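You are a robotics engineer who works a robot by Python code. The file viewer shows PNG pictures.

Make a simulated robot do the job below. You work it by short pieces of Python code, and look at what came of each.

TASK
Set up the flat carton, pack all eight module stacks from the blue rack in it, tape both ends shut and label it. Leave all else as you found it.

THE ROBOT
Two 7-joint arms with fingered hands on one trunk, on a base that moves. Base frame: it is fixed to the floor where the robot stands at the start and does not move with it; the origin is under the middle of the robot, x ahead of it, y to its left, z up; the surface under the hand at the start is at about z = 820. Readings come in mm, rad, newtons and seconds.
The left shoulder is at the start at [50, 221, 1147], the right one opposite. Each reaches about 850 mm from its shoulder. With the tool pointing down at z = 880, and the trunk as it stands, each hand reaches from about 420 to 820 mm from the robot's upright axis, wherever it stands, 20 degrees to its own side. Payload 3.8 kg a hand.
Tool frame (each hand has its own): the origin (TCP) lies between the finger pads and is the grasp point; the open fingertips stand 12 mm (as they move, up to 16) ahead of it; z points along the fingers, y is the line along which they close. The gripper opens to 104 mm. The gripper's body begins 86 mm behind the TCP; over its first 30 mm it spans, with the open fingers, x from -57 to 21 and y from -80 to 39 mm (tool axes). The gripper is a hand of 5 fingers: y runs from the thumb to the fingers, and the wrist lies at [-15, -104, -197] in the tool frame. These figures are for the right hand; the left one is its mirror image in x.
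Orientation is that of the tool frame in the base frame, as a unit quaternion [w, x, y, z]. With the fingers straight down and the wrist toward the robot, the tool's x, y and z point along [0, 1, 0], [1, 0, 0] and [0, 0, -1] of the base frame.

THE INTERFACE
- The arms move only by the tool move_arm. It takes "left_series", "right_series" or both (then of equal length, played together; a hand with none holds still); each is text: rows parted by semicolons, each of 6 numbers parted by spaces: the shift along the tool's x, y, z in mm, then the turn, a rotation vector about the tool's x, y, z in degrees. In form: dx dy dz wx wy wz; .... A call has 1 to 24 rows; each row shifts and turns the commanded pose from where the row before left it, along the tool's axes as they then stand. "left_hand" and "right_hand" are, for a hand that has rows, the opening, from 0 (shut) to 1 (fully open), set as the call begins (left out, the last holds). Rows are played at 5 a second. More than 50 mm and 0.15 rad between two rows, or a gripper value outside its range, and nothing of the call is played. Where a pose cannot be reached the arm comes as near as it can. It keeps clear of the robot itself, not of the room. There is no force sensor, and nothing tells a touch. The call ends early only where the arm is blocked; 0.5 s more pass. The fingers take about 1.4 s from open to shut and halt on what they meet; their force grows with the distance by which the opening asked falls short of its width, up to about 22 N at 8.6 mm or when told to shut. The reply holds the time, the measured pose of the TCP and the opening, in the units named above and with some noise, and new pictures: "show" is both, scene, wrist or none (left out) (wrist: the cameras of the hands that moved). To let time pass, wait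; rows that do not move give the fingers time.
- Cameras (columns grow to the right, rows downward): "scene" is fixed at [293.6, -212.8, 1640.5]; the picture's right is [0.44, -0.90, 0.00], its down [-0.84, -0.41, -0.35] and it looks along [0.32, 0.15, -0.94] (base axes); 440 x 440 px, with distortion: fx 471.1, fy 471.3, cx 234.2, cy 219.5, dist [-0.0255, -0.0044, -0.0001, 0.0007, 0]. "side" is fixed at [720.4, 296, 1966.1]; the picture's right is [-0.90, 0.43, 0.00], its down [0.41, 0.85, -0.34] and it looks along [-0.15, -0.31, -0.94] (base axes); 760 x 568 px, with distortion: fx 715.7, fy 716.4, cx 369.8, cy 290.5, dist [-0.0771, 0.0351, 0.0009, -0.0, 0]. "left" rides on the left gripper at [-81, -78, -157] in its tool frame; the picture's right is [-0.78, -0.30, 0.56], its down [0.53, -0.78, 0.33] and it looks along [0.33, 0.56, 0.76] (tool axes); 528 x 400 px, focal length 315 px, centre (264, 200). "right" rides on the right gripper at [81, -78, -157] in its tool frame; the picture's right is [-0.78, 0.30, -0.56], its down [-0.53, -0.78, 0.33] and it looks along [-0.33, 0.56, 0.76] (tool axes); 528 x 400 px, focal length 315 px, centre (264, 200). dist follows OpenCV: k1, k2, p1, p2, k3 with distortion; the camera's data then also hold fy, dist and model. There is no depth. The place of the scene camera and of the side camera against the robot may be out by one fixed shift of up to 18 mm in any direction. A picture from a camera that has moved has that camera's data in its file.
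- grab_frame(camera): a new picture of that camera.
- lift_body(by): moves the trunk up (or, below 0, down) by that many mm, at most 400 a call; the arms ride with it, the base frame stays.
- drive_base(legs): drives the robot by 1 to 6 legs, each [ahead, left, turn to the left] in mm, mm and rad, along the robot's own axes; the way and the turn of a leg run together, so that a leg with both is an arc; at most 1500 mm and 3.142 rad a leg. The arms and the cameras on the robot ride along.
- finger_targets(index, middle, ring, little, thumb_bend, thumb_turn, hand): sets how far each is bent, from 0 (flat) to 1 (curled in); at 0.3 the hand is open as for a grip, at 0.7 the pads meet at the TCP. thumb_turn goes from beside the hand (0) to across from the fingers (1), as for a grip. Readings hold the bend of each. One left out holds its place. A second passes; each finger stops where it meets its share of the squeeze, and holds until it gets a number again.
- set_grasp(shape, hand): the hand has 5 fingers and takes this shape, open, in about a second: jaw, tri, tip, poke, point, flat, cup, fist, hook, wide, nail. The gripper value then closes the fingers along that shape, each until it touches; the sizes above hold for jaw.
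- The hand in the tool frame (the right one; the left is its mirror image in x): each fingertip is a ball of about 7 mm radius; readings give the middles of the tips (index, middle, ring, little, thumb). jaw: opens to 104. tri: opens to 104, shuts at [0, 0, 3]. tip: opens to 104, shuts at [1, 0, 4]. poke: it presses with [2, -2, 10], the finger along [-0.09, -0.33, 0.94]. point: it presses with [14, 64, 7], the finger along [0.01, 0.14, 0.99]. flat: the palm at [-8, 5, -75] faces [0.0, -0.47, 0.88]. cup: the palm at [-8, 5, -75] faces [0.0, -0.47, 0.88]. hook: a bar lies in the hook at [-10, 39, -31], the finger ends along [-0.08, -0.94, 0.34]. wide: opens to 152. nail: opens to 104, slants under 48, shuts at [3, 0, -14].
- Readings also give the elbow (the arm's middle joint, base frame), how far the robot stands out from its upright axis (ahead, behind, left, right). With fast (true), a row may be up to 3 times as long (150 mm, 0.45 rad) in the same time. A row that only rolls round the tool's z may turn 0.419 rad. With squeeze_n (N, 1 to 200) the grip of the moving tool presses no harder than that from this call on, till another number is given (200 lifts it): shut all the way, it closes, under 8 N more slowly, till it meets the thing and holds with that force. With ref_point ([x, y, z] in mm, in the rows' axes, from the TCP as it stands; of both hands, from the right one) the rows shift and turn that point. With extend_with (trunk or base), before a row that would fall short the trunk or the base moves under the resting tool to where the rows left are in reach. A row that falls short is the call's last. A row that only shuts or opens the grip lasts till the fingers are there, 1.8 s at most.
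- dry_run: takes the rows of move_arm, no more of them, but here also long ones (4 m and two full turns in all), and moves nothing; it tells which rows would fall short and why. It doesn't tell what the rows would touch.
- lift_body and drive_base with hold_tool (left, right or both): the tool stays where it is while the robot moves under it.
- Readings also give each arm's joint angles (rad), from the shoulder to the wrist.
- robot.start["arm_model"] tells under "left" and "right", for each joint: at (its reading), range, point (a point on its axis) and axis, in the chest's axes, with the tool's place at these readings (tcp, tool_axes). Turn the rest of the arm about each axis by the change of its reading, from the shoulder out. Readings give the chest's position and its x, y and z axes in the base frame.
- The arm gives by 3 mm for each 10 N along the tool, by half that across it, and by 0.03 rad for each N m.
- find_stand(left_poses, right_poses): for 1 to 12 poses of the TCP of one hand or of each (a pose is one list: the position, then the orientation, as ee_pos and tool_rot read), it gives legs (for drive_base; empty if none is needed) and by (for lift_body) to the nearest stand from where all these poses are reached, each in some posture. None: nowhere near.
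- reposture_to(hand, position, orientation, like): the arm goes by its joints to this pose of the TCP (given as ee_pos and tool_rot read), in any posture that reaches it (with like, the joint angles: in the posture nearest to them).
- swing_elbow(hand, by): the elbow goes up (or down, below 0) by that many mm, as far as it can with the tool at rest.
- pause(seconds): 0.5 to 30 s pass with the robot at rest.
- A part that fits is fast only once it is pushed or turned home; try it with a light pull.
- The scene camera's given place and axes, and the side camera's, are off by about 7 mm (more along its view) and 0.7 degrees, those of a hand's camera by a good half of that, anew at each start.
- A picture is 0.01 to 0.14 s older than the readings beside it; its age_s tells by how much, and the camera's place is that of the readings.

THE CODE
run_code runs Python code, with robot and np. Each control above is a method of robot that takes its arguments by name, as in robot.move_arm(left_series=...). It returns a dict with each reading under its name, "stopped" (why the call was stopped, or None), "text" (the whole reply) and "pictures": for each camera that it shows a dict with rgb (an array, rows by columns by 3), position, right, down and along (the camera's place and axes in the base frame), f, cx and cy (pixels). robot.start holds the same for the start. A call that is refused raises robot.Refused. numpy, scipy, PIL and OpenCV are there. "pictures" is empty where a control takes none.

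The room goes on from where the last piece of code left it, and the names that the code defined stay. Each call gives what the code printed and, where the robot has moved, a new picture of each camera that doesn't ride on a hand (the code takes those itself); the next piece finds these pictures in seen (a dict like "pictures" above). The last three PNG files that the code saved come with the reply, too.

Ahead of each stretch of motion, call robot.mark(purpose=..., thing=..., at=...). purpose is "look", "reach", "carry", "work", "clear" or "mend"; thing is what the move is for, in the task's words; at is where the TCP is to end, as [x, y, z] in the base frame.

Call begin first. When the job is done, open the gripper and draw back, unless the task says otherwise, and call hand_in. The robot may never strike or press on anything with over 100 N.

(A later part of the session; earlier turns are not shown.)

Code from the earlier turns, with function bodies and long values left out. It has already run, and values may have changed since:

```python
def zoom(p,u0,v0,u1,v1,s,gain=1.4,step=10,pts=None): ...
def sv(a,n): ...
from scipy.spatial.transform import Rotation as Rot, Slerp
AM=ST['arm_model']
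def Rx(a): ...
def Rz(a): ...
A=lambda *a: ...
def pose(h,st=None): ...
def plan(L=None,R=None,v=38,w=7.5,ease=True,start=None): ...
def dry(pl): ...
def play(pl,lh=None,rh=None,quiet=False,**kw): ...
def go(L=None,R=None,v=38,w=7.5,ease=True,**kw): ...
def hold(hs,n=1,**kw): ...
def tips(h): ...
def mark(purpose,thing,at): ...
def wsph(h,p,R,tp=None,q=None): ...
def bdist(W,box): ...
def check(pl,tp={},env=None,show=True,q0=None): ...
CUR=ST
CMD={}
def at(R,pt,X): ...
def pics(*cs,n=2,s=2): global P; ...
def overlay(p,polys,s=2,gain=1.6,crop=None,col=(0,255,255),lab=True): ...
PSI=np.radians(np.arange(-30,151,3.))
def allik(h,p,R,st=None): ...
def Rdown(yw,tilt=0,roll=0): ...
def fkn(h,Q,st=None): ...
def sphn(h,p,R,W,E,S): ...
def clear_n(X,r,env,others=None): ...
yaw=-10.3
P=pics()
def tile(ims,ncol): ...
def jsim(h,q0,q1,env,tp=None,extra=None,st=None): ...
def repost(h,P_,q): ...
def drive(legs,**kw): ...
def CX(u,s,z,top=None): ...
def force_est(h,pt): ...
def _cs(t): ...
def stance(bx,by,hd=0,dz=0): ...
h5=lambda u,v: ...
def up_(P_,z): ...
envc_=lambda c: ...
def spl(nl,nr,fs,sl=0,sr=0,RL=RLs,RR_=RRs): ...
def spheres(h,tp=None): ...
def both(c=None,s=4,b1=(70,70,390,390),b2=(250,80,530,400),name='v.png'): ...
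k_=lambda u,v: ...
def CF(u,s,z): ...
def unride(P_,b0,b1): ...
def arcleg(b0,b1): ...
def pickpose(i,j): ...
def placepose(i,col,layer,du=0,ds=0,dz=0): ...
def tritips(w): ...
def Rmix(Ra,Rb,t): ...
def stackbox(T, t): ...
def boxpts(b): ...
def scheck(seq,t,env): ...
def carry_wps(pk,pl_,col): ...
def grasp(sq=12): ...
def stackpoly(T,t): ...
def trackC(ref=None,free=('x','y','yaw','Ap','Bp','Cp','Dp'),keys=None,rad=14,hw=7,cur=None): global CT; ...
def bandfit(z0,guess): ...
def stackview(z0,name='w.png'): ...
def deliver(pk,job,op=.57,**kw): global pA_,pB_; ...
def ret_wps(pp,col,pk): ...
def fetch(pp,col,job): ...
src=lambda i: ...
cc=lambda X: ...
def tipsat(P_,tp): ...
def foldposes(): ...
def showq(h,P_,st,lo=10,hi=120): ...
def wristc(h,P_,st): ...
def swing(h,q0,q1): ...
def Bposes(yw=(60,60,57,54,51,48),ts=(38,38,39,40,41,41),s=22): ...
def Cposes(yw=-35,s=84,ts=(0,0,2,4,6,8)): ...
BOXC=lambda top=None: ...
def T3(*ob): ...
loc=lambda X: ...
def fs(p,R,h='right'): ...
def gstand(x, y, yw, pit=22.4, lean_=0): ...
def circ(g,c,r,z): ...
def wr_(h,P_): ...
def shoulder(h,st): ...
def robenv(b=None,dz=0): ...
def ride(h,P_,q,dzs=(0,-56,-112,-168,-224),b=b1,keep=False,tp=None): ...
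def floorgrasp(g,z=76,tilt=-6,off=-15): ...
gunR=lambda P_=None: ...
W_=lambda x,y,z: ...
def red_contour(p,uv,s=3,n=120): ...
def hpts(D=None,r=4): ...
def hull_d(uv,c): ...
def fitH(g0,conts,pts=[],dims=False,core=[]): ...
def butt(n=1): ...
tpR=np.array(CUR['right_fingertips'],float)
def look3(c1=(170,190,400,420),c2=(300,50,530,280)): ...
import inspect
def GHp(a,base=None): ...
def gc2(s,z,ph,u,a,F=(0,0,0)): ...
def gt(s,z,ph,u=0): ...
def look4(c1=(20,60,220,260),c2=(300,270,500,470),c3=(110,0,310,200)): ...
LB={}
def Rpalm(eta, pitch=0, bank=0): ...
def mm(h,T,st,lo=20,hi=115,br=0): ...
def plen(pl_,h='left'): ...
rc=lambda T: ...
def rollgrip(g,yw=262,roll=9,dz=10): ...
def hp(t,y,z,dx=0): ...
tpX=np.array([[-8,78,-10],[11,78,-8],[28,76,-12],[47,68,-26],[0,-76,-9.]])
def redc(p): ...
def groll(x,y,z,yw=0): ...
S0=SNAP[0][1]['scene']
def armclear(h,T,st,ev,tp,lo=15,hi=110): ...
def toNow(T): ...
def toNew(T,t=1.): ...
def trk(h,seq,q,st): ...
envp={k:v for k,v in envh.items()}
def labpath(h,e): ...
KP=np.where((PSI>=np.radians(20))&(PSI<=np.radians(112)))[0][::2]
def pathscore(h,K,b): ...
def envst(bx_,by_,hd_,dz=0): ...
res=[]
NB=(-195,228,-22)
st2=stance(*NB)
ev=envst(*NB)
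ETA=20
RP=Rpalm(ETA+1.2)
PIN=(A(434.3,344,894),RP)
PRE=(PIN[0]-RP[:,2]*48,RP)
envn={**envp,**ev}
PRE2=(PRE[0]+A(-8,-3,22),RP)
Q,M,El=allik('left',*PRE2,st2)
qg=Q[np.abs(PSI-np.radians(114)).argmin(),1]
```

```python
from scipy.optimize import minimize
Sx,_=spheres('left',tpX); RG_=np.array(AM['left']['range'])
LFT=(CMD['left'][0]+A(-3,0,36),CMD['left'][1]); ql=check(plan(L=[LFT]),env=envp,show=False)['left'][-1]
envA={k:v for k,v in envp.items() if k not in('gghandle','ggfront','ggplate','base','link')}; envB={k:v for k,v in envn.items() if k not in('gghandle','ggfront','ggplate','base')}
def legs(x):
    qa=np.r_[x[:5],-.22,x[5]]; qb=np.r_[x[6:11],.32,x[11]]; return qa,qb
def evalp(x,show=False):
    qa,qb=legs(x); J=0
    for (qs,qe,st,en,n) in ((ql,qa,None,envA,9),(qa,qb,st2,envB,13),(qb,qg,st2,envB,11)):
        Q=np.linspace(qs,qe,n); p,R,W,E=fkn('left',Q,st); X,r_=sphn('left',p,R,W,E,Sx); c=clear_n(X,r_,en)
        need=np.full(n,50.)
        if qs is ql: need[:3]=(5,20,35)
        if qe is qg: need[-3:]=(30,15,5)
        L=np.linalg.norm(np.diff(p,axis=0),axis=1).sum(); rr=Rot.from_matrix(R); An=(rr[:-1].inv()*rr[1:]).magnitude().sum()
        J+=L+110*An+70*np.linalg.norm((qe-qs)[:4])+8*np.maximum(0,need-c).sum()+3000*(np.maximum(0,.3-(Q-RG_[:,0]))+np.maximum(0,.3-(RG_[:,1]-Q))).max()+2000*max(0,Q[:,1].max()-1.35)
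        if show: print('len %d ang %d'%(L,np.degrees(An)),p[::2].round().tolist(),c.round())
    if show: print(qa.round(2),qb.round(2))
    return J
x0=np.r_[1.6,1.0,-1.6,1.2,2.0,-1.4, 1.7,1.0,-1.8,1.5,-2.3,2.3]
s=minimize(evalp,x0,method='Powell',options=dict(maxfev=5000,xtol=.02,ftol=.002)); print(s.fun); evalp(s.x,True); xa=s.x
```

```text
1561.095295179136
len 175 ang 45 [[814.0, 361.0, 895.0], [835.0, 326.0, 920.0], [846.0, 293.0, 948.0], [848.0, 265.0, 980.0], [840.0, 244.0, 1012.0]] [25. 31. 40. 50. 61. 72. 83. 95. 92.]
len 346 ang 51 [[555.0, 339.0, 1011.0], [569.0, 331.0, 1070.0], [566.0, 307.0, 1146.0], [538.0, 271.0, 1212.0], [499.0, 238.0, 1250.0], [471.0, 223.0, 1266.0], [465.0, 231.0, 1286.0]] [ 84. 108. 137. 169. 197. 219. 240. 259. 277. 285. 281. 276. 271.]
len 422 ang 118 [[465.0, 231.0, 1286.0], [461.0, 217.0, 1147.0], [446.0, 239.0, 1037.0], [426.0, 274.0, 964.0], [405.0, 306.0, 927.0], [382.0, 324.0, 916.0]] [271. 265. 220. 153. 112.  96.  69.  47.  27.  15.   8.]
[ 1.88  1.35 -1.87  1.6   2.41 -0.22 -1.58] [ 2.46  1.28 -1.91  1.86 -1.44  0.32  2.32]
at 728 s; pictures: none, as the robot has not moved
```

```python
import time
t0=time.time(); rs=[]
rng=np.random.default_rng(1)
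for x0 in ([1.3,1.0,-1.3,1.5,2.0,-1.4, 1.3,.9,-1.5,1.7,-2.2,2.3],[1.2,.9,-1.0,1.6,1.2,-1.0, 1.2,.8,-1.3,1.8,-1.8,1.8],[1.0,.7,-.8,1.5,1.0,-.8, 1.0,.5,-1.0,1.8,-2.4,2.0],[1.5,1.1,-1.5,1.4,.5,0, 1.5,1.0,-1.6,1.6,-2.5,2.5],[.9,.8,-.5,1.4,1.5,-1.2, .7,.6,-.6,1.8,-2.0,1.2]):
    s=minimize(evalp,np.array(x0),method='Powell',options=dict(maxfev=3500,xtol=.02,ftol=.002)); rs.append((s.fun,s.x)); print(round(s.fun),round(time.time()-t0))
    if time.time()-t0>80: break
rs.sort(key=lambda a:a[0])
for f_,x_ in rs[:2]: evalp(x_,True)
```

```text
1442 4
1416 11
1363 17
1505 21
1469 28
len 153 ang 45 [[814.0, 361.0, 895.0], [839.0, 340.0, 915.0], [853.0, 317.0, 938.0], [856.0, 291.0, 965.0], [847.0, 265.0, 995.0]] [ 25.  33.  41.  50.  60.  69.  80.  90. 101.]
len 289 ang 57 [[559.0, 361.0, 994.0], [573.0, 349.0, 1044.0], [566.0, 315.0, 1102.0], [538.0, 273.0, 1142.0], [511.0, 246.0, 1156.0], [504.0, 244.0, 1168.0], [511.0, 257.0, 1210.0]] [ 85. 104. 125. 135. 147. 159. 171. 182. 192. 202. 211. 221. 233.]
len 364 ang 101 [[511.0, 257.0, 1210.0], [503.0, 241.0, 1112.0], [480.0, 245.0, 1029.0], [449.0, 265.0, 968.0], [415.0, 293.0, 930.0], [382.0, 324.0, 916.0]] [233. 209. 176. 126.  94.  82.  64.  50.  29.  15.   8.]
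[ 2.02  1.35 -2.05  1.6   2.11 -0.22 -1.41] [ 2.01  1.33 -1.65  1.92 -2.38  0.32  2.7 ]
len 161 ang 45 [[814.0, 361.0, 895.0], [840.0, 340.0, 916.0], [857.0, 317.0, 942.0], [863.0, 293.0, 973.0], [857.0, 269.0, 1008.0]] [ 25.  33.  40.  50.  60.  71.  83.  95. 108.]
len 290 ang 52 [[569.0, 366.0, 1006.0], [583.0, 358.0, 1060.0], [578.0, 329.0, 1122.0], [553.0, 291.0, 1168.0], [525.0, 263.0, 1187.0], [515.0, 259.0, 1198.0], [521.0, 275.0, 1232.0]] [ 93. 113. 137. 152. 167. 181. 195. 208. 219. 230. 241. 252. 264.]
len 386 ang 110 [[521.0, 275.0, 1232.0], [509.0, 251.0, 1121.0], [483.0, 252.0, 1030.0], [449.0, 271.0, 965.0], [415.0, 298.0, 928.0], [382.0, 324.0, 916.0]] [264. 235. 197. 139. 100.  87.  60.  49.  27.  15.   8.]
[ 1.94  1.35 -1.94  1.57  2.14 -0.22 -1.36] [ 2.06  1.33 -1.63  1.85 -2.12  0.32  2.68]
at 728 s; pictures: none, as the robot has not moved
```

```python
qa,qb=legs(rs[0][1])
p_,R_,_,_=fkn('left',np.linspace(ql,qa,5),None); d0=LFT[0]-p_[0]
Lw=[LFT]+[(p_[i]+d0*(1-i/4),R_[i]) for i in (2,4)]
pl=plan(L=Lw,v=[12,28,30],w=6.5); o=check(pl,tp={'left':tpX},env=envp); d=dry(pl); print(d); assert 'every' in d
WL=wsph('left',*Lw[-1],tpX,o['left'][-1])[0]; WR=wsph('right',*pose('right'),None,np.array(CUR['right_joint angles']))[0]
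for nm,WW in (('left',WL),('right',WR)):
    f=lambda t:np.c_[np.array([toNew((w[:3],np.eye(3)),t)[0] for w in WW]),WW[:,3]]
    print(nm,{n:round(min(bdist(f(t),b).min() for t in np.linspace(0,1,11))) for n,b in envp.items() if n not in('base','link','chest')})
mark('clear','tape gun',Lw[-1][0]); hold(['left'],1,lh=0.86); print(np.round(CUR['left_fingertips']).tolist())
assert CUR['left_width']>120
r=play(pl); assert not r['stopped']
pics(n=2); sv(tile([zoom(S0,40,0,190,120,6,1.8),zoom(P['scene'],40,0,190,120,6,1.8)],2),'v.png')
leg,_=arcleg(CUR['robot x, y, heading'],[NB[0],NB[1],np.radians(NB[2])]); print(leg)
mark('reach','label',PIN[0]); r=drive([leg]); print(CUR['robot x, y, heading'])
```

```text
left 11 rows, ik err 0.2 q [ 1.71  1.37 -1.68  1.6   1.94 -0.28 -1.3 ] {'rack': (24, 'ttip', 2), 'ggroll': (11, 'ttip', 0), 'ggfront': (21, 'tip', 0)}
hand-hand 384 at row 10
every row is in reach
left {'table': 155, 'board': 109, 'rack': 90, 'carton': 211, 'label': 90, 'dispb': 84, 'gghandle': 118, 'ggroll': 101, 'ggfront': 106, 'ggplate': 151}
right {'table': 186, 'board': 253, 'rack': 521, 'carton': 82, 'label': 359, 'dispb': 351, 'gghandle': 426, 'ggroll': 477, 'ggfront': 532, 'ggplate': 491}
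left t=729.1 pos [817.5 362.2 860.1] err [0.69 0.99 0.8 ] rot err [0.08 0.1  0.04] w 131.2 bend [0.23, 0.23, 0.21, 0.13, 0.0, 1.0] q [ 1.53  1.08 -1.58  0.87  2.25 -1.15 -1.5 ]
[[-6.0, 72.0, -6.0], [11.0, 72.0, -4.0], [27.0, 73.0, -8.0], [43.0, 69.0, -29.0], [-0.0, -73.0, -6.0]]
left t=731.8 pos [848.9 263.9 997.2] err [ 1.95 -1.22  1.72] rot err [ 0.07  0.01 -0.03] w 131.3 bend [0.23, 0.23, 0.21, 0.12, 0.0, 1.0] q [ 1.6   1.36 -1.56  1.6   1.89 -0.3  -1.26]
[-251.83809101786673, -113.19467096050724, 0.11602756456124752]
None ['trunk travel left (down, up): [-226.0, 231.0]', 'robot x, y, heading: [-203.0, 232.8, -0.386]', 'stands out: [705.0, 331.0, 558.0, 478.0]', 'chest position: [-191.1, 229.8, 1152.8]', 'chest axes: [[0.9166, -0.3747, -0.1391], [0.3785, 0.9256, 0.0004], [0.1286, -0.053, 0.9903]]']
csync left [-291.15   96.15    0.14] 6.63
csync right [-247.73   55.35   -0.02] 6.66
left t=734.1 pos [555.2 360.8 996.7] err [-0.61 -0.47  1.08] rot err [0.   0.01 0.07] w 131.3 bend [0.23, 0.23, 0.21, 0.12, 0.0, 1.0] q [ 1.6   1.36 -1.55  1.6   1.89 -0.3  -1.27]
right t=734.1 pos [221.2 -39.2 975.5] err [-0.82  0.6   0.77] rot err [-0.03  0.03  0.07] w 43.8 bend [0.27, 0.27, 0.28, 0.3, 0.33, 0.16] q [ 0.24  0.69 -0.25  2.36  0.63 -0.79  0.17]
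[-203.0, 232.8, -0.386]
at 734 s; pictures: scene, side, v.png
```

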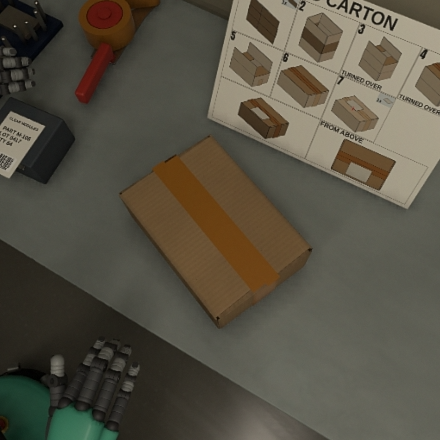

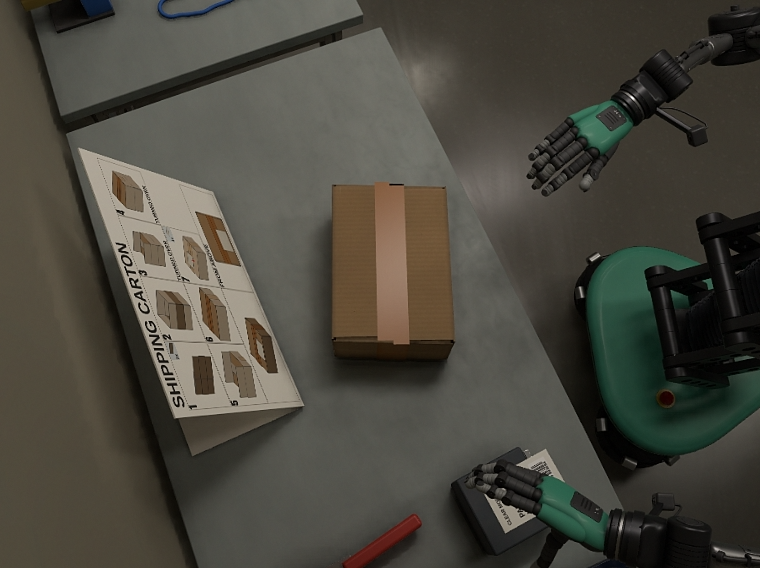

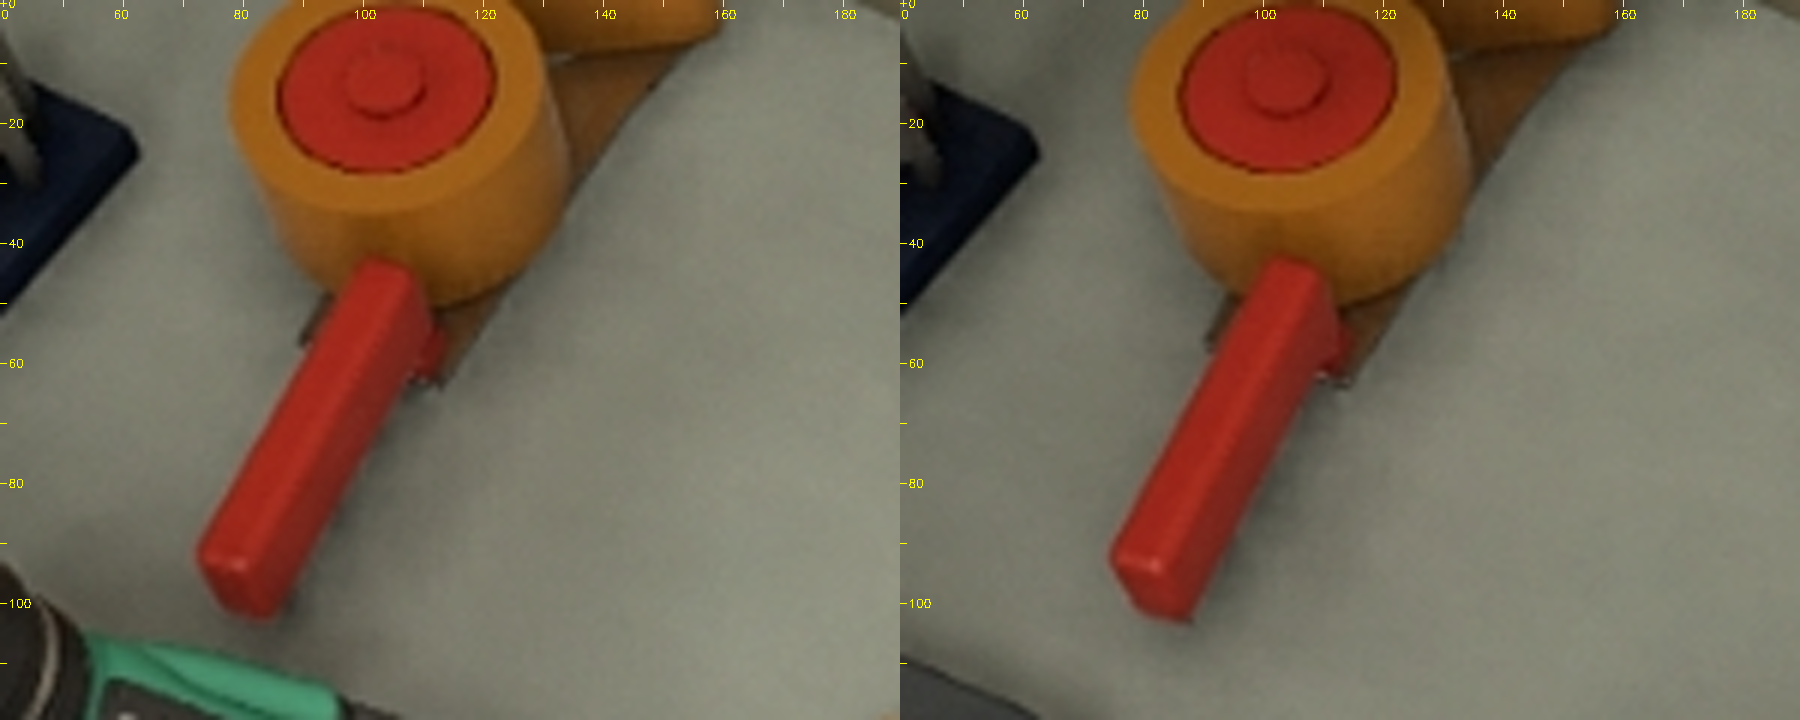

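```python
ev=robenv(); envn={**envp,**ev}; envB={k:v for k,v in envn.items() if k not in('gghandle','ggfront','ggplate','base')}
PRE2=(PRE[0]+A(-6,-2,8),RP); Q,M,El=allik('left',*PRE2); qg=Q[np.abs(PSI-np.radians(114)).argmin(),1]; q0=np.array(CUR['left_joint angles'])
tpM=np.array([[-6,30,4],[11,30,4],[28,31,0],[43,32,-16],[0,-31,3.]]); Sm,_=spheres('left',tpM)
def ev2(qb,show=False):
    J=3000*max(0,.4-qb[5])
    for (qs,qe,n,S) in ((q0,qb,15,Sx),(qb,qg,11,Sm)):
        Q=np.linspace(qs,qe,n); p,R,W,E=fkn('left',Q,None); X,r_=sphn('left',p,R,W,E,S); c=clear_n(X,r_,envB)
        need=np.full(n,60.)
        if qe is qg: need[-4:]=(45,35,25,20)
        L=np.linalg.norm(np.diff(p,axis=0),axis=1).sum(); rr=Rot.from_matrix(R); An=(rr[:-1].inv()*rr[1:]).magnitude().sum()
        J+=L+110*An+70*np.linalg.norm((qe-qs)[:4])+8*np.maximum(0,need-c).sum()+3000*(np.maximum(0,.3-(Q-RG_[:,0]))+np.maximum(0,.3-(RG_[:,1]-Q))).max()+2000*max(0,qe[1]-1.3)
        if show: print('len %d ang %d'%(L,np.degrees(An)),p[::2].round().tolist(),c.round())
    return J
rs=[minimize(ev2,np.array(x0),method='Powell',options=dict(maxfev=3000,xtol=.02,ftol=.002)) for x0 in ([2.01,1.3,-1.65,1.92,-2.38,.45,2.6],[2.0,1.1,-1.9,2.0,-2.4,1.0,2.3],[1.7,1.2,-1.5,1.8,-2.0,.6,2.2])]
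rs.sort(key=lambda s:s.fun); print([round(s.fun) for s in rs]); qb=rs[0].x; print(qb.round(2),qg.round(2)); ev2(qb,True)
```

```text
[1164, 1220, 1281]
[ 2.12  1.18 -1.89  2.21 -2.27  0.43  2.69] [ 1.88  0.84 -2.21  2.11 -2.54  1.6   2.23]
len 388 ang 73 [[555.0, 362.0, 996.0], [557.0, 327.0, 1035.0], [536.0, 270.0, 1081.0], [487.0, 207.0, 1112.0], [427.0, 158.0, 1113.0], [380.0, 134.0, 1095.0], [361.0, 130.0, 1081.0], [360.0, 131.0, 1096.0]] [ 88.  99. 113. 133. 143. 155. 167. 180. 192. 197. 194. 195. 199. 198. 202.]
len 295 ang 90 [[360.0, 131.0, 1096.0], [380.0, 160.0, 1025.0], [390.0, 200.0, 969.0], [394.0, 244.0, 930.0], [391.0, 287.0, 908.0], [384.0, 325.0, 902.0]] [194. 158. 131. 114. 105.  86.  63.  45.  31.  23.  18.]
at 734 s; pictures: none, as the robot has not moved
```

```python
p_,R_,_,_=fkn('left',np.array([qb]),None); TB=(p_[0],R_[0])
mark('reach','label',PIN[0]); r=repost('left',TB,qb); qn=np.array(CUR['left_joint angles']); print(CUR['left_elbow'])
assert not r['stopped'] and np.abs(qn-qb).max()<.5
p_,R_,_,_=fkn('left',np.linspace(qn,qg,6),None); d0=CMD['left'][0]-p_[0]; d1=PRE2[0]-p_[-1]
Lw=[(p_[i]+d0*(1-i/5)+d1*i/5,R_[i]) for i in range(1,5)]+[PRE2]
pl=plan(L=Lw,v=32,w=7.5); o=check(pl,tp={'left':tpM},env=envB); d=dry(pl); print(d); assert 'every' in d
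r=play(pl,lh=0.3); print(CUR['left_elbow'],np.round(CUR['left_fingertips']).tolist())
pics(n=3); lab={'l':np.array([LB[k] for k in ('nr','nl','fl','fr')])}
sv(overlay(P['left'],lab,3,1.5),'w.png'); sv(tile([overlay(P['side'],lab,5,1.5,(480,390,660,568)),overlay(P['scene'],lab,6,1.5,(0,90,150,240))],2),'v.png')
```

```text
left t=739.4 pos [ 361.3  131.3 1095.9] err [ 0.68  1.03 -0.02] rot err [-0.04 -0.13  0.02] w 131.4 bend [0.23, 0.23, 0.21, 0.12, 0.0, 1.0] q [ 2.03  1.19 -1.78  2.22 -2.24  0.46  2.63]
[148.6, 609.5, 1180.2]
left 14 rows, ik err 0.0 q [ 1.91  0.85 -2.23  2.12 -2.53  1.59  2.23] {'table': (18, 'finger', 13), 'label': (28, 'tip', 13)}
hand-hand 113 at row 0
every row is in reach
left t=742.7 pos [383.  327.5 903.3] err [-0.55  2.86  1.3 ] rot err [-0.   -0.   -0.11] w 45.4 bend [0.53, 0.52, 0.52, 0.52, 0.52, 1.0] q [ 1.97  0.81 -2.31  2.12 -2.5   1.56  2.28]
[205.3, 517.4, 1185.7] [[-6.0, 30.0, 4.0], [11.0, 29.0, 4.0], [27.0, 31.0, -1.0], [43.0, 32.0, -12.0], [0.0, -31.0, 3.0]]
at 743 s; pictures: scene, side, w.png, v.png
```

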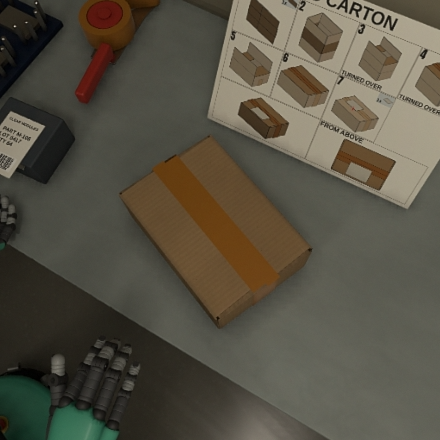

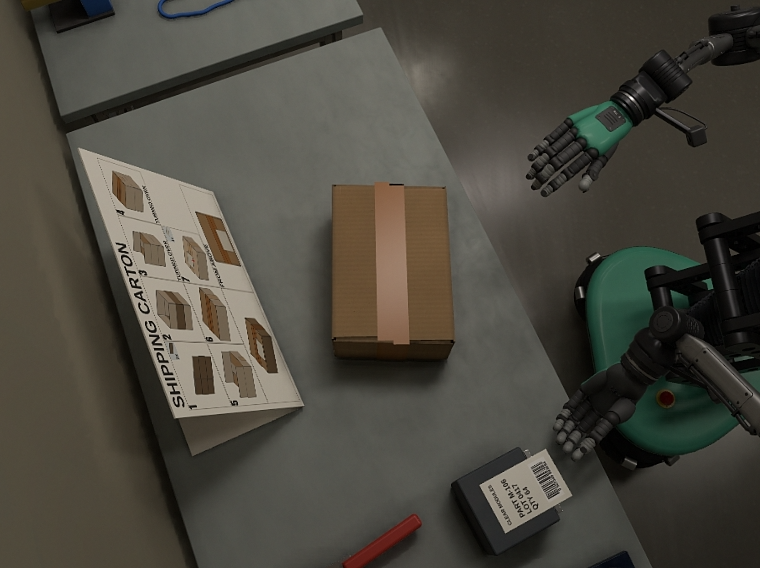

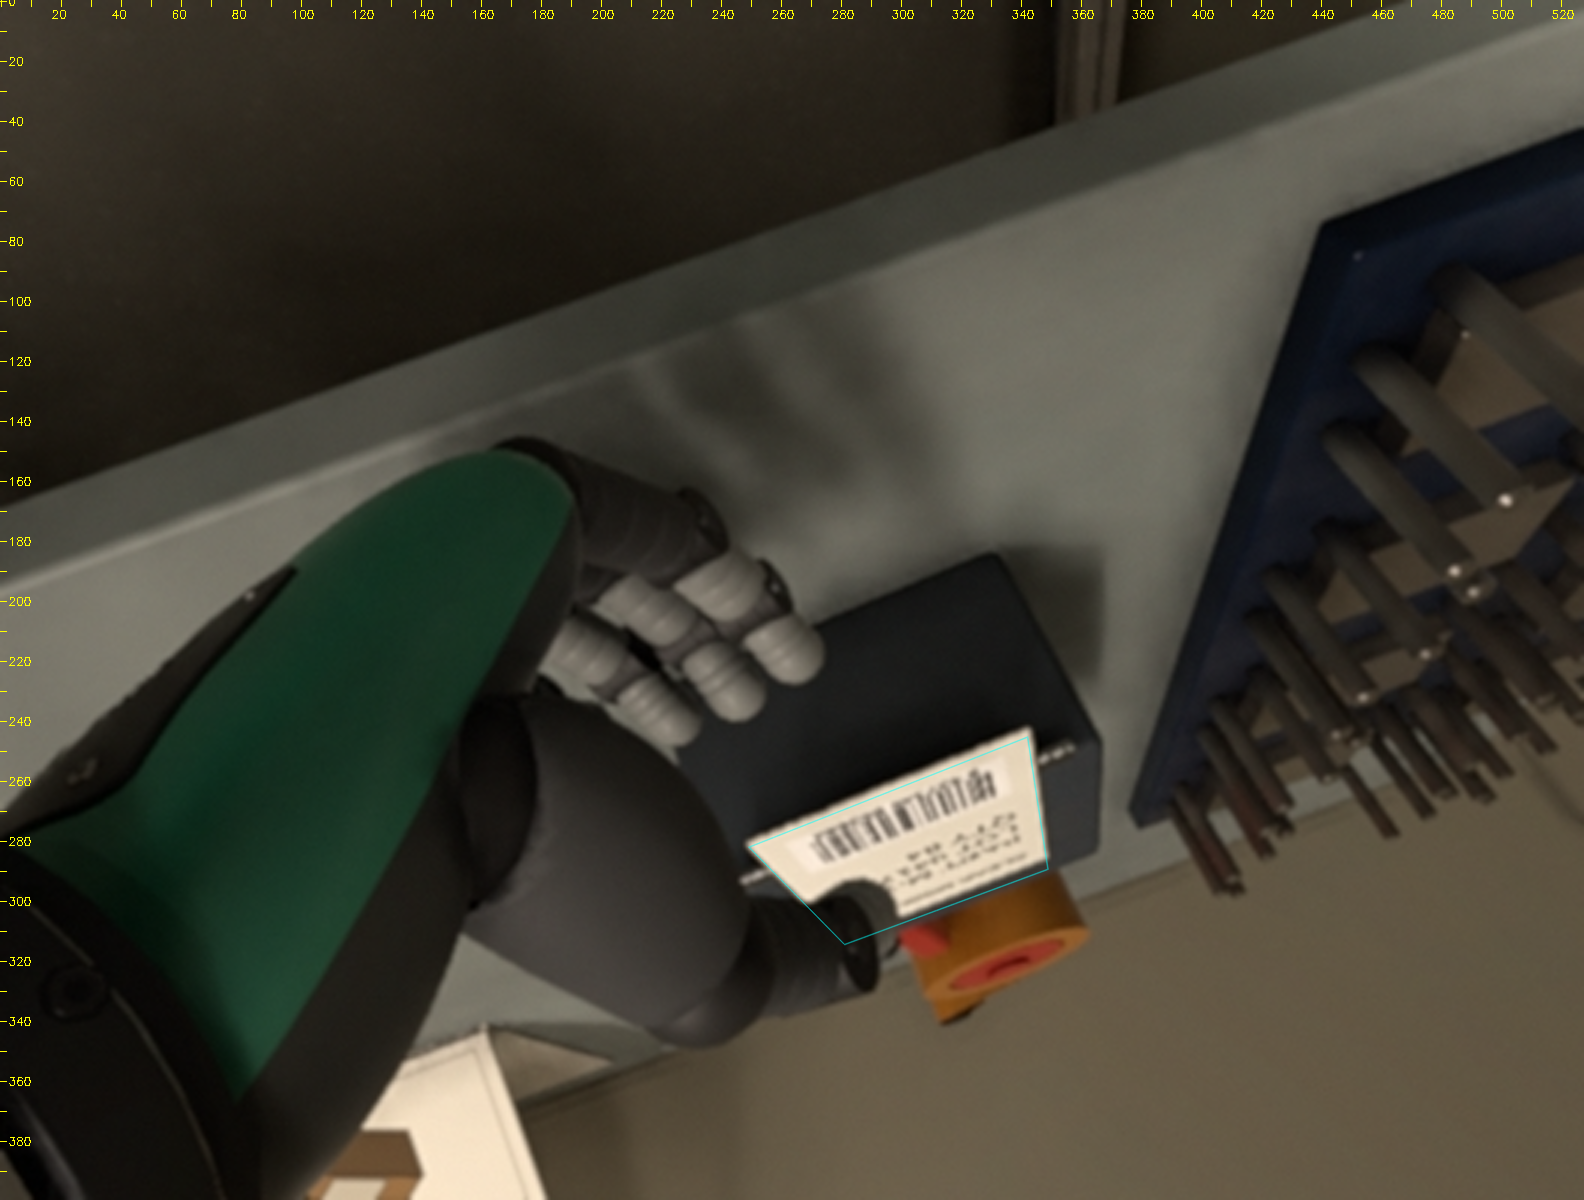

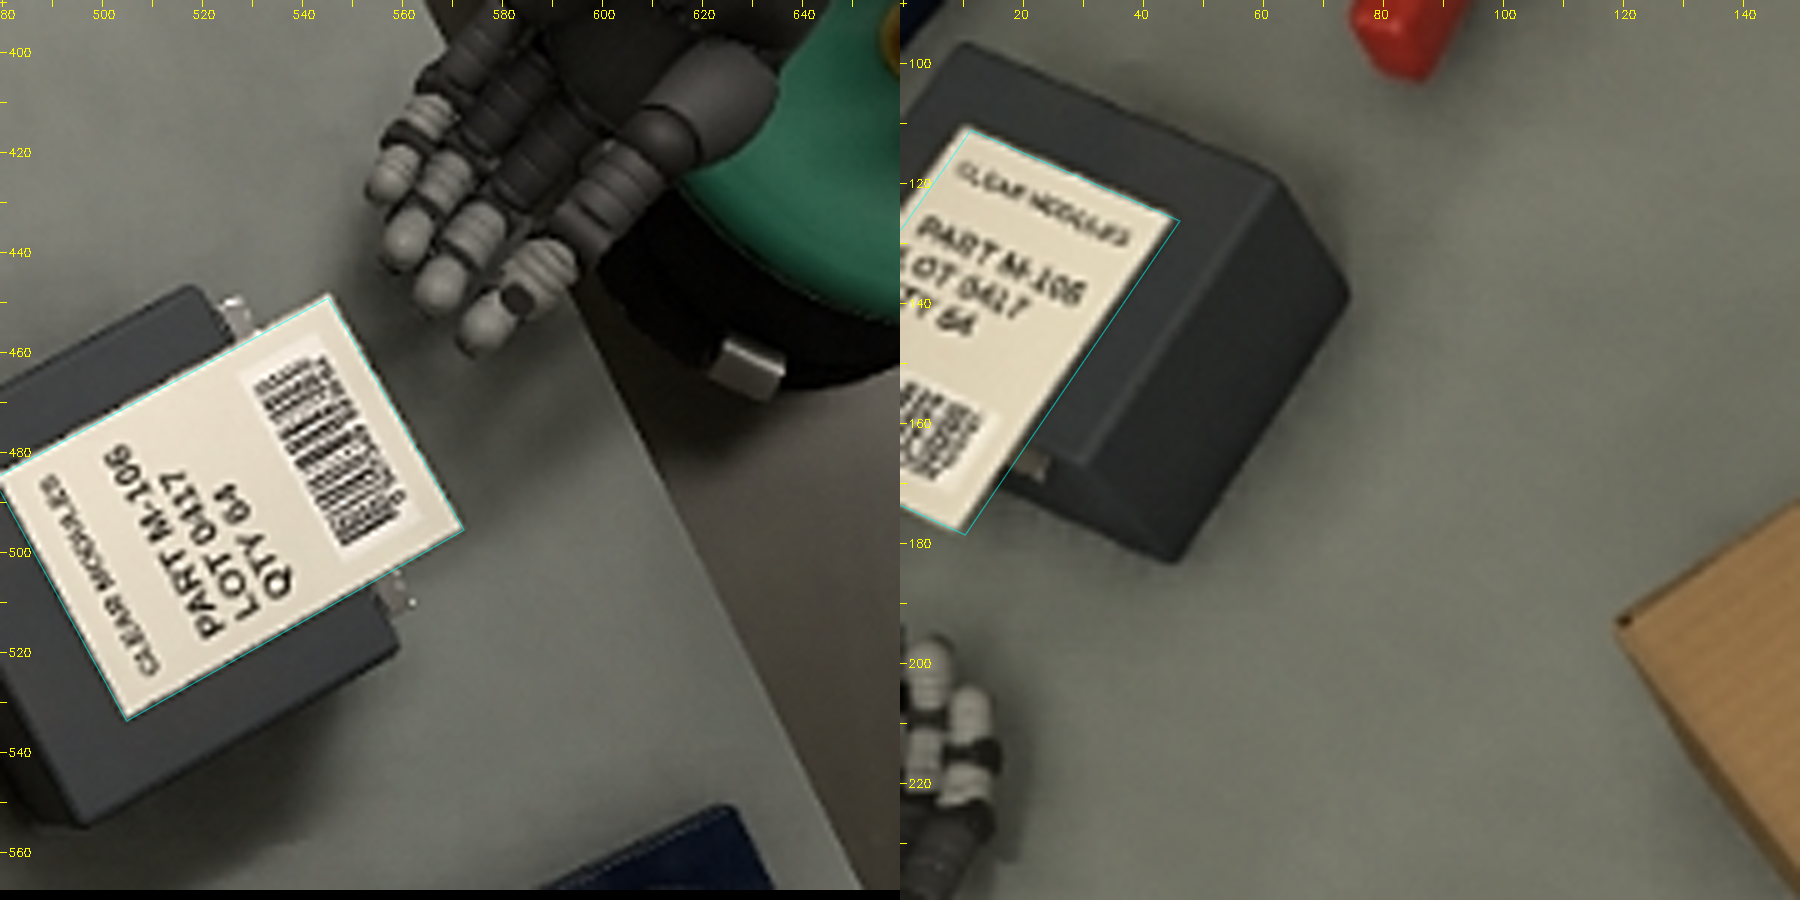

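```python
PIN=(A(434.8,343,891.8),RP)
pl=plan(L=[(PIN[0]-RP[:,2]*24+A(0,0,1),RP),PIN],v=[14,9],w=3); d=dry(pl); assert 'every' in d
play(pl,lh=0.15); print(np.round(CUR['left_fingertips']).tolist(),tips('left').round(1).tolist())
pics(n=3); sv(tile([overlay(P['left'],lab,5,1.5,(200,170,380,350)),overlay(P['side'],lab,8,1.5,(490,420,602,532))],2),'w.png')
```

```text
left t=745.0 pos [434.8 343.4 892.5] err [0.  0.4 0.7] rot err [-0.13  0.09 -0.11] w 22.4 bend [0.61, 0.62, 0.61, 0.61, 0.62, 1.0] q [ 1.9   0.87 -2.26  1.97 -2.55  1.44  2.16]
[[-5.0, 18.0, 3.0], [11.0, 18.0, 5.0], [27.0, 19.0, -1.0], [43.0, 21.0, -12.0], [0.0, -20.0, 2.0]] [[436.0, 349.6, 874.7], [443.1, 334.6, 874.6], [444.0, 317.9, 873.7], [438.7, 298.5, 871.9], [437.2, 344.0, 912.6]]
at 745 s; pictures: scene, side, w.png
```

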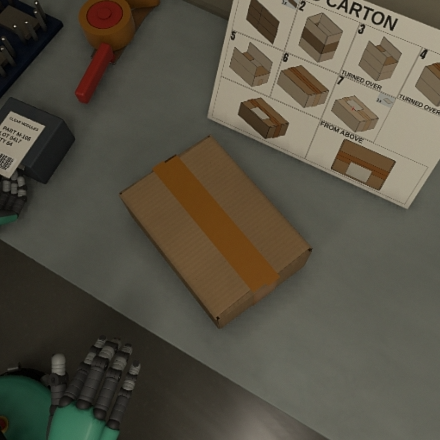

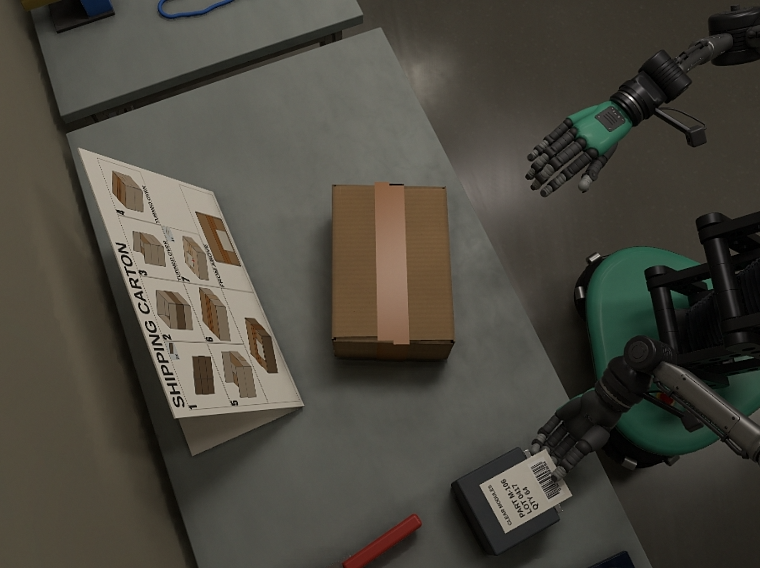

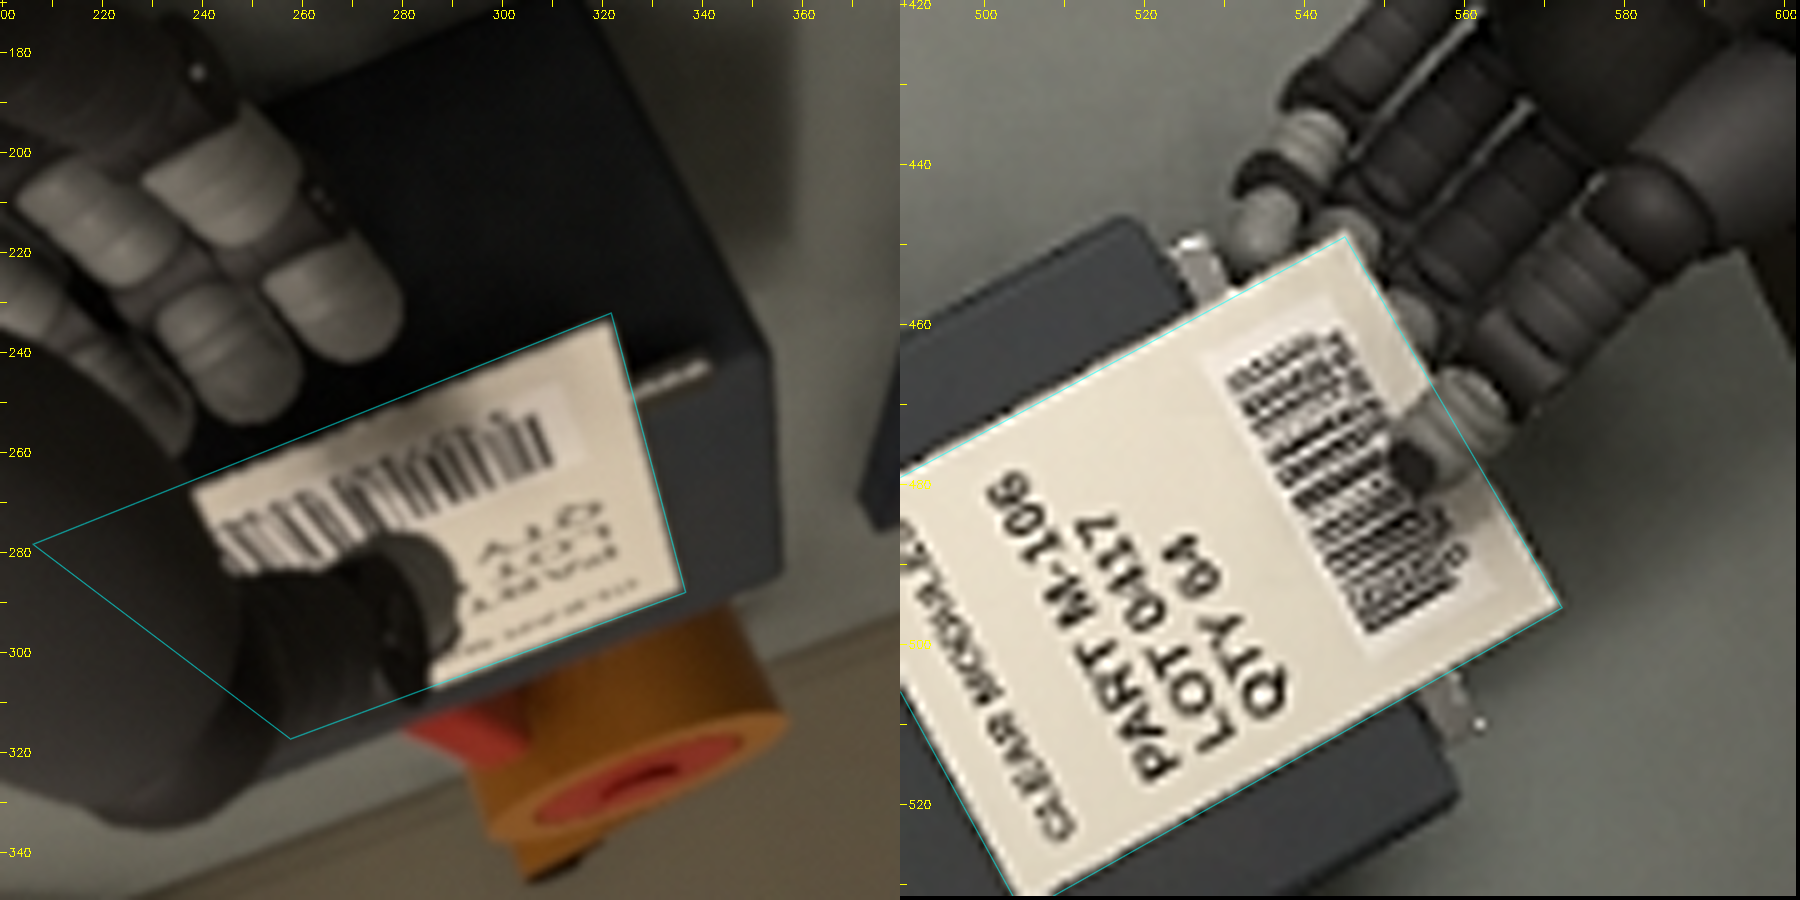

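```python
mark('reach','label',PIN[0]); hold(['left'],1,lh=0.0,squeeze_n=7.5); print(np.round(CUR['left_fingertips'],1).tolist(),tips('left').round(1).tolist(),force_est('left',pose('left')[0]))
pics(n=3); sv(tile([overlay(P['left'],lab,5,1.5,(200,170,380,350)),overlay(P['side'],lab,8,1.5,(470,420,602,552))],2),'w.png')
```

```text
left t=746.3 pos [434.6 343.5 892.1] err [-0.2  0.5  0.3] rot err [-0.02  0.11  0.  ] w 0.1 bend [0.7, 0.7, 0.71, 0.71, 0.69, 1.0] q [ 1.9   0.87 -2.26  1.97 -2.55  1.44  2.16]
[[-6.9, 2.3, 4.6], [10.6, 6.2, 2.7], [26.9, 2.6, 0.1], [43.3, 3.2, -12.4], [0.2, -9.2, 2.5]] [[436.4, 351.6, 889.8], [440.9, 334.6, 885.9], [444.4, 318.5, 889.5], [438.7, 298.6, 888.9], [437.0, 344.2, 901.3]] (array([-0.01,  0.07,  0.  ]), array([-0.14, -0.02, -0.25]))
at 746 s; pictures: scene, side
```

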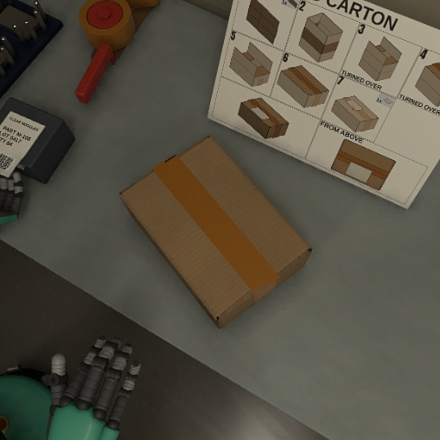

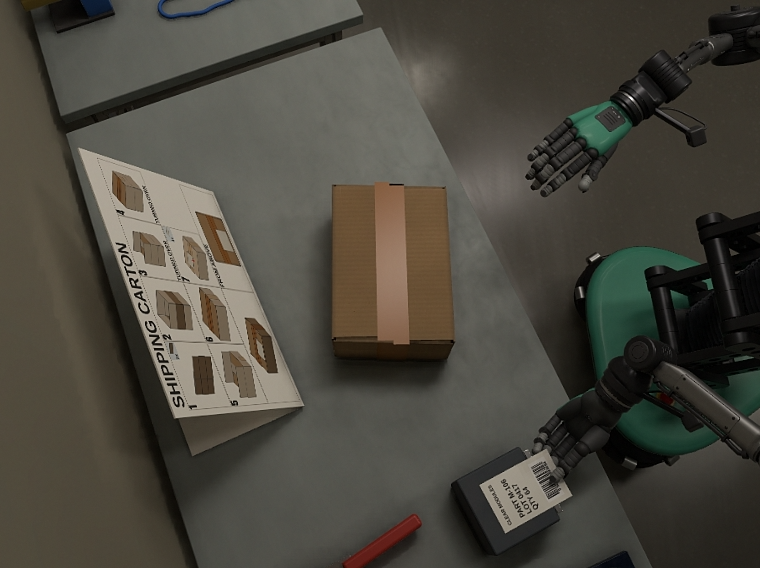

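View /workdir/runs/start0/w.png

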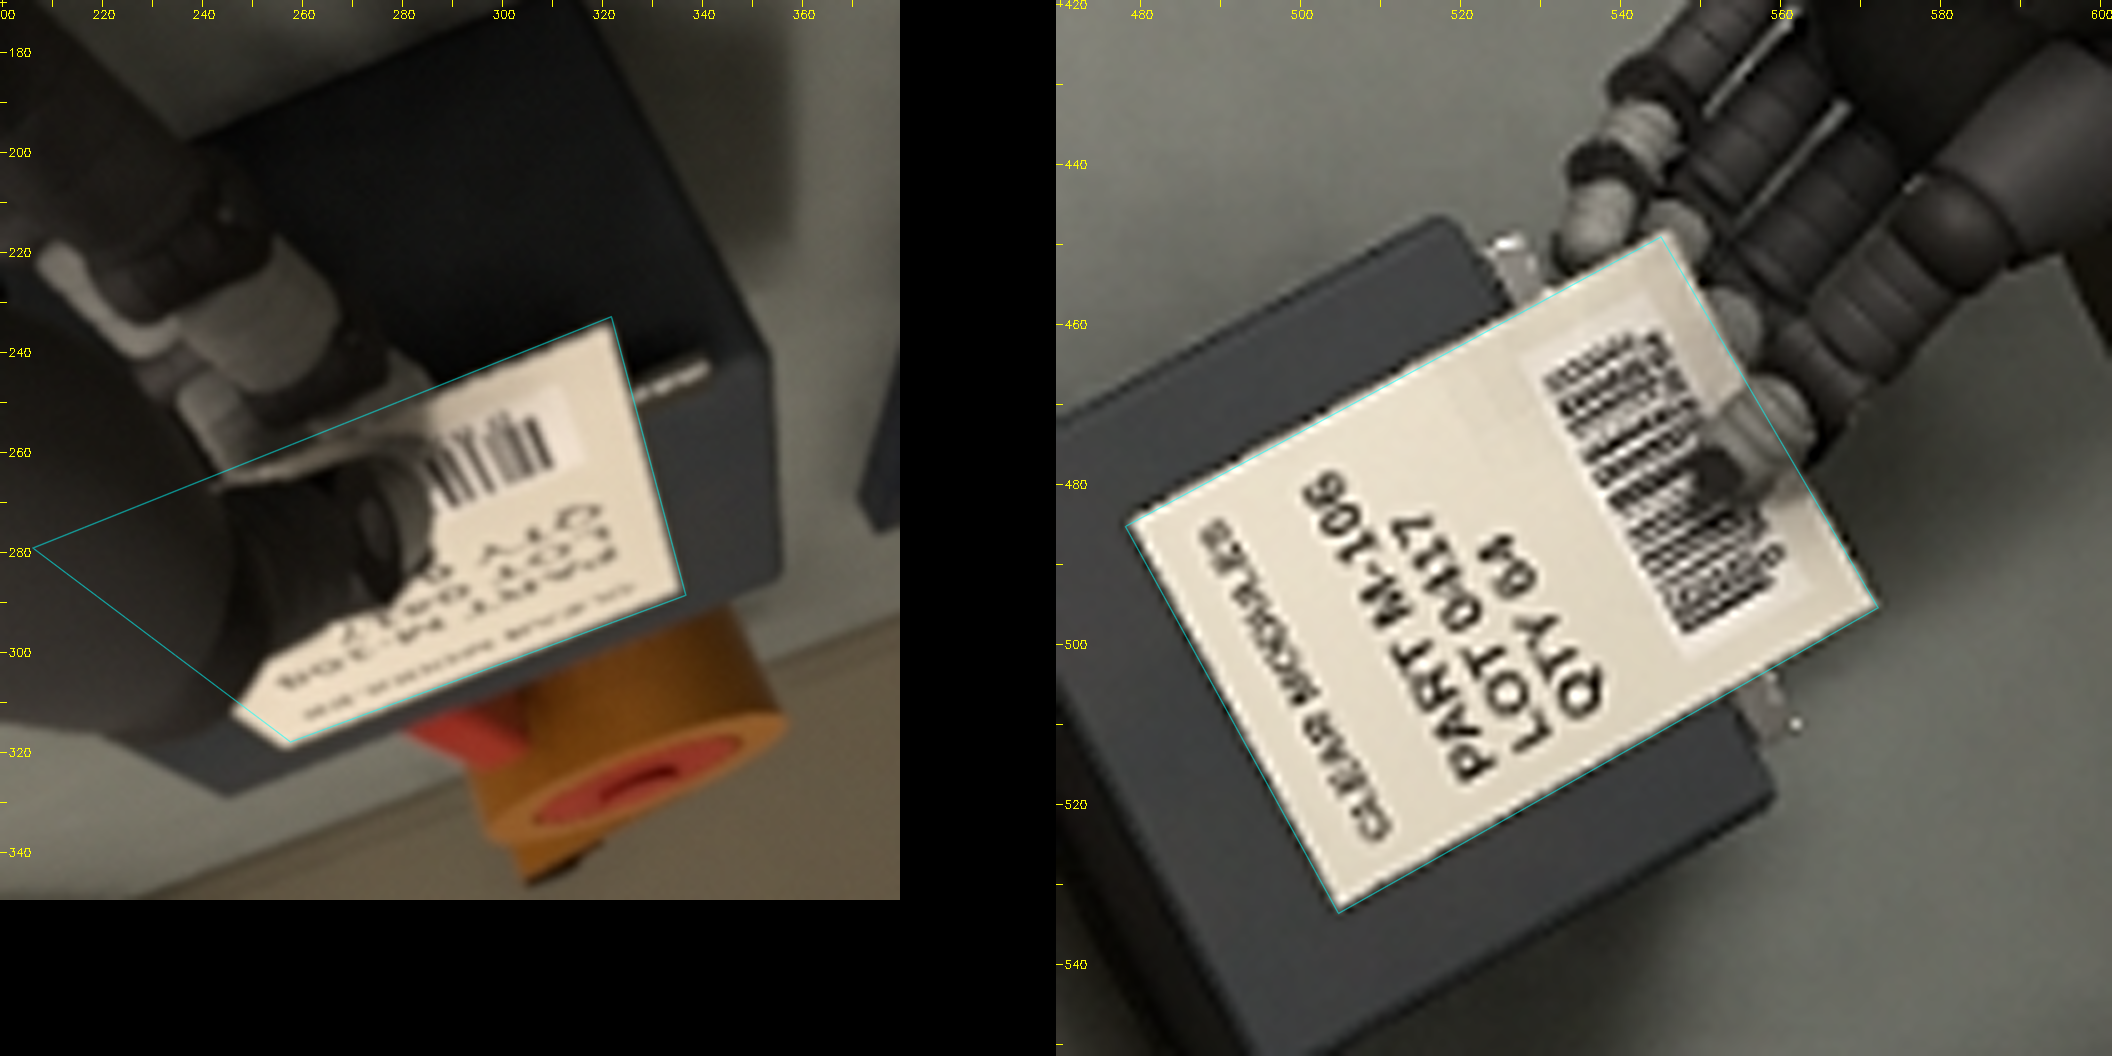

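```python
LABW=np.array([LB[k] for k in ('nr','nl','fl','fr')]); LABW[:,2]=893.5; p,R=pose('left'); LABT=(LABW-p)@R
def labnow(P_=None): p,R=P_ or pose('left'); return LABT@R.T+p
mark('work','label',PIN[0]+A(-26,0,6))
go([(PIN[0]+A(-26,-.5,6),RP)],v=6); print(np.round(CUR['left_fingertips'],1).tolist(),force_est('left',pose('left')[0]))
pics(n=3); lab={'l':labnow()}; sv(tile([overlay(P['left'],lab,5,1.5,(200,170,380,350)),overlay(P['side'],lab,6,1.5,(450,410,600,560))],2),'x.png')
```

```text
left t=748.0 pos [407.9 344.6 898.5] err [-0.9  2.1  0.7] rot err [-0.02  0.11  0.  ] w 0.1 bend [0.7, 0.71, 0.72, 0.72, 0.7, 1.0] q [ 1.91  0.89 -2.25  2.06 -2.56  1.51  2.19]
[[-6.9, 2.3, 4.6], [11.0, 5.4, 3.5], [27.1, -0.6, -0.6], [42.3, 1.2, -12.1], [1.5, -7.8, 3.0]] (array([-0.01,  0.07,  0.  ]), array([-0.14, -0.02, -0.25]))
at 748 s; pictures: scene, side, x.png
```

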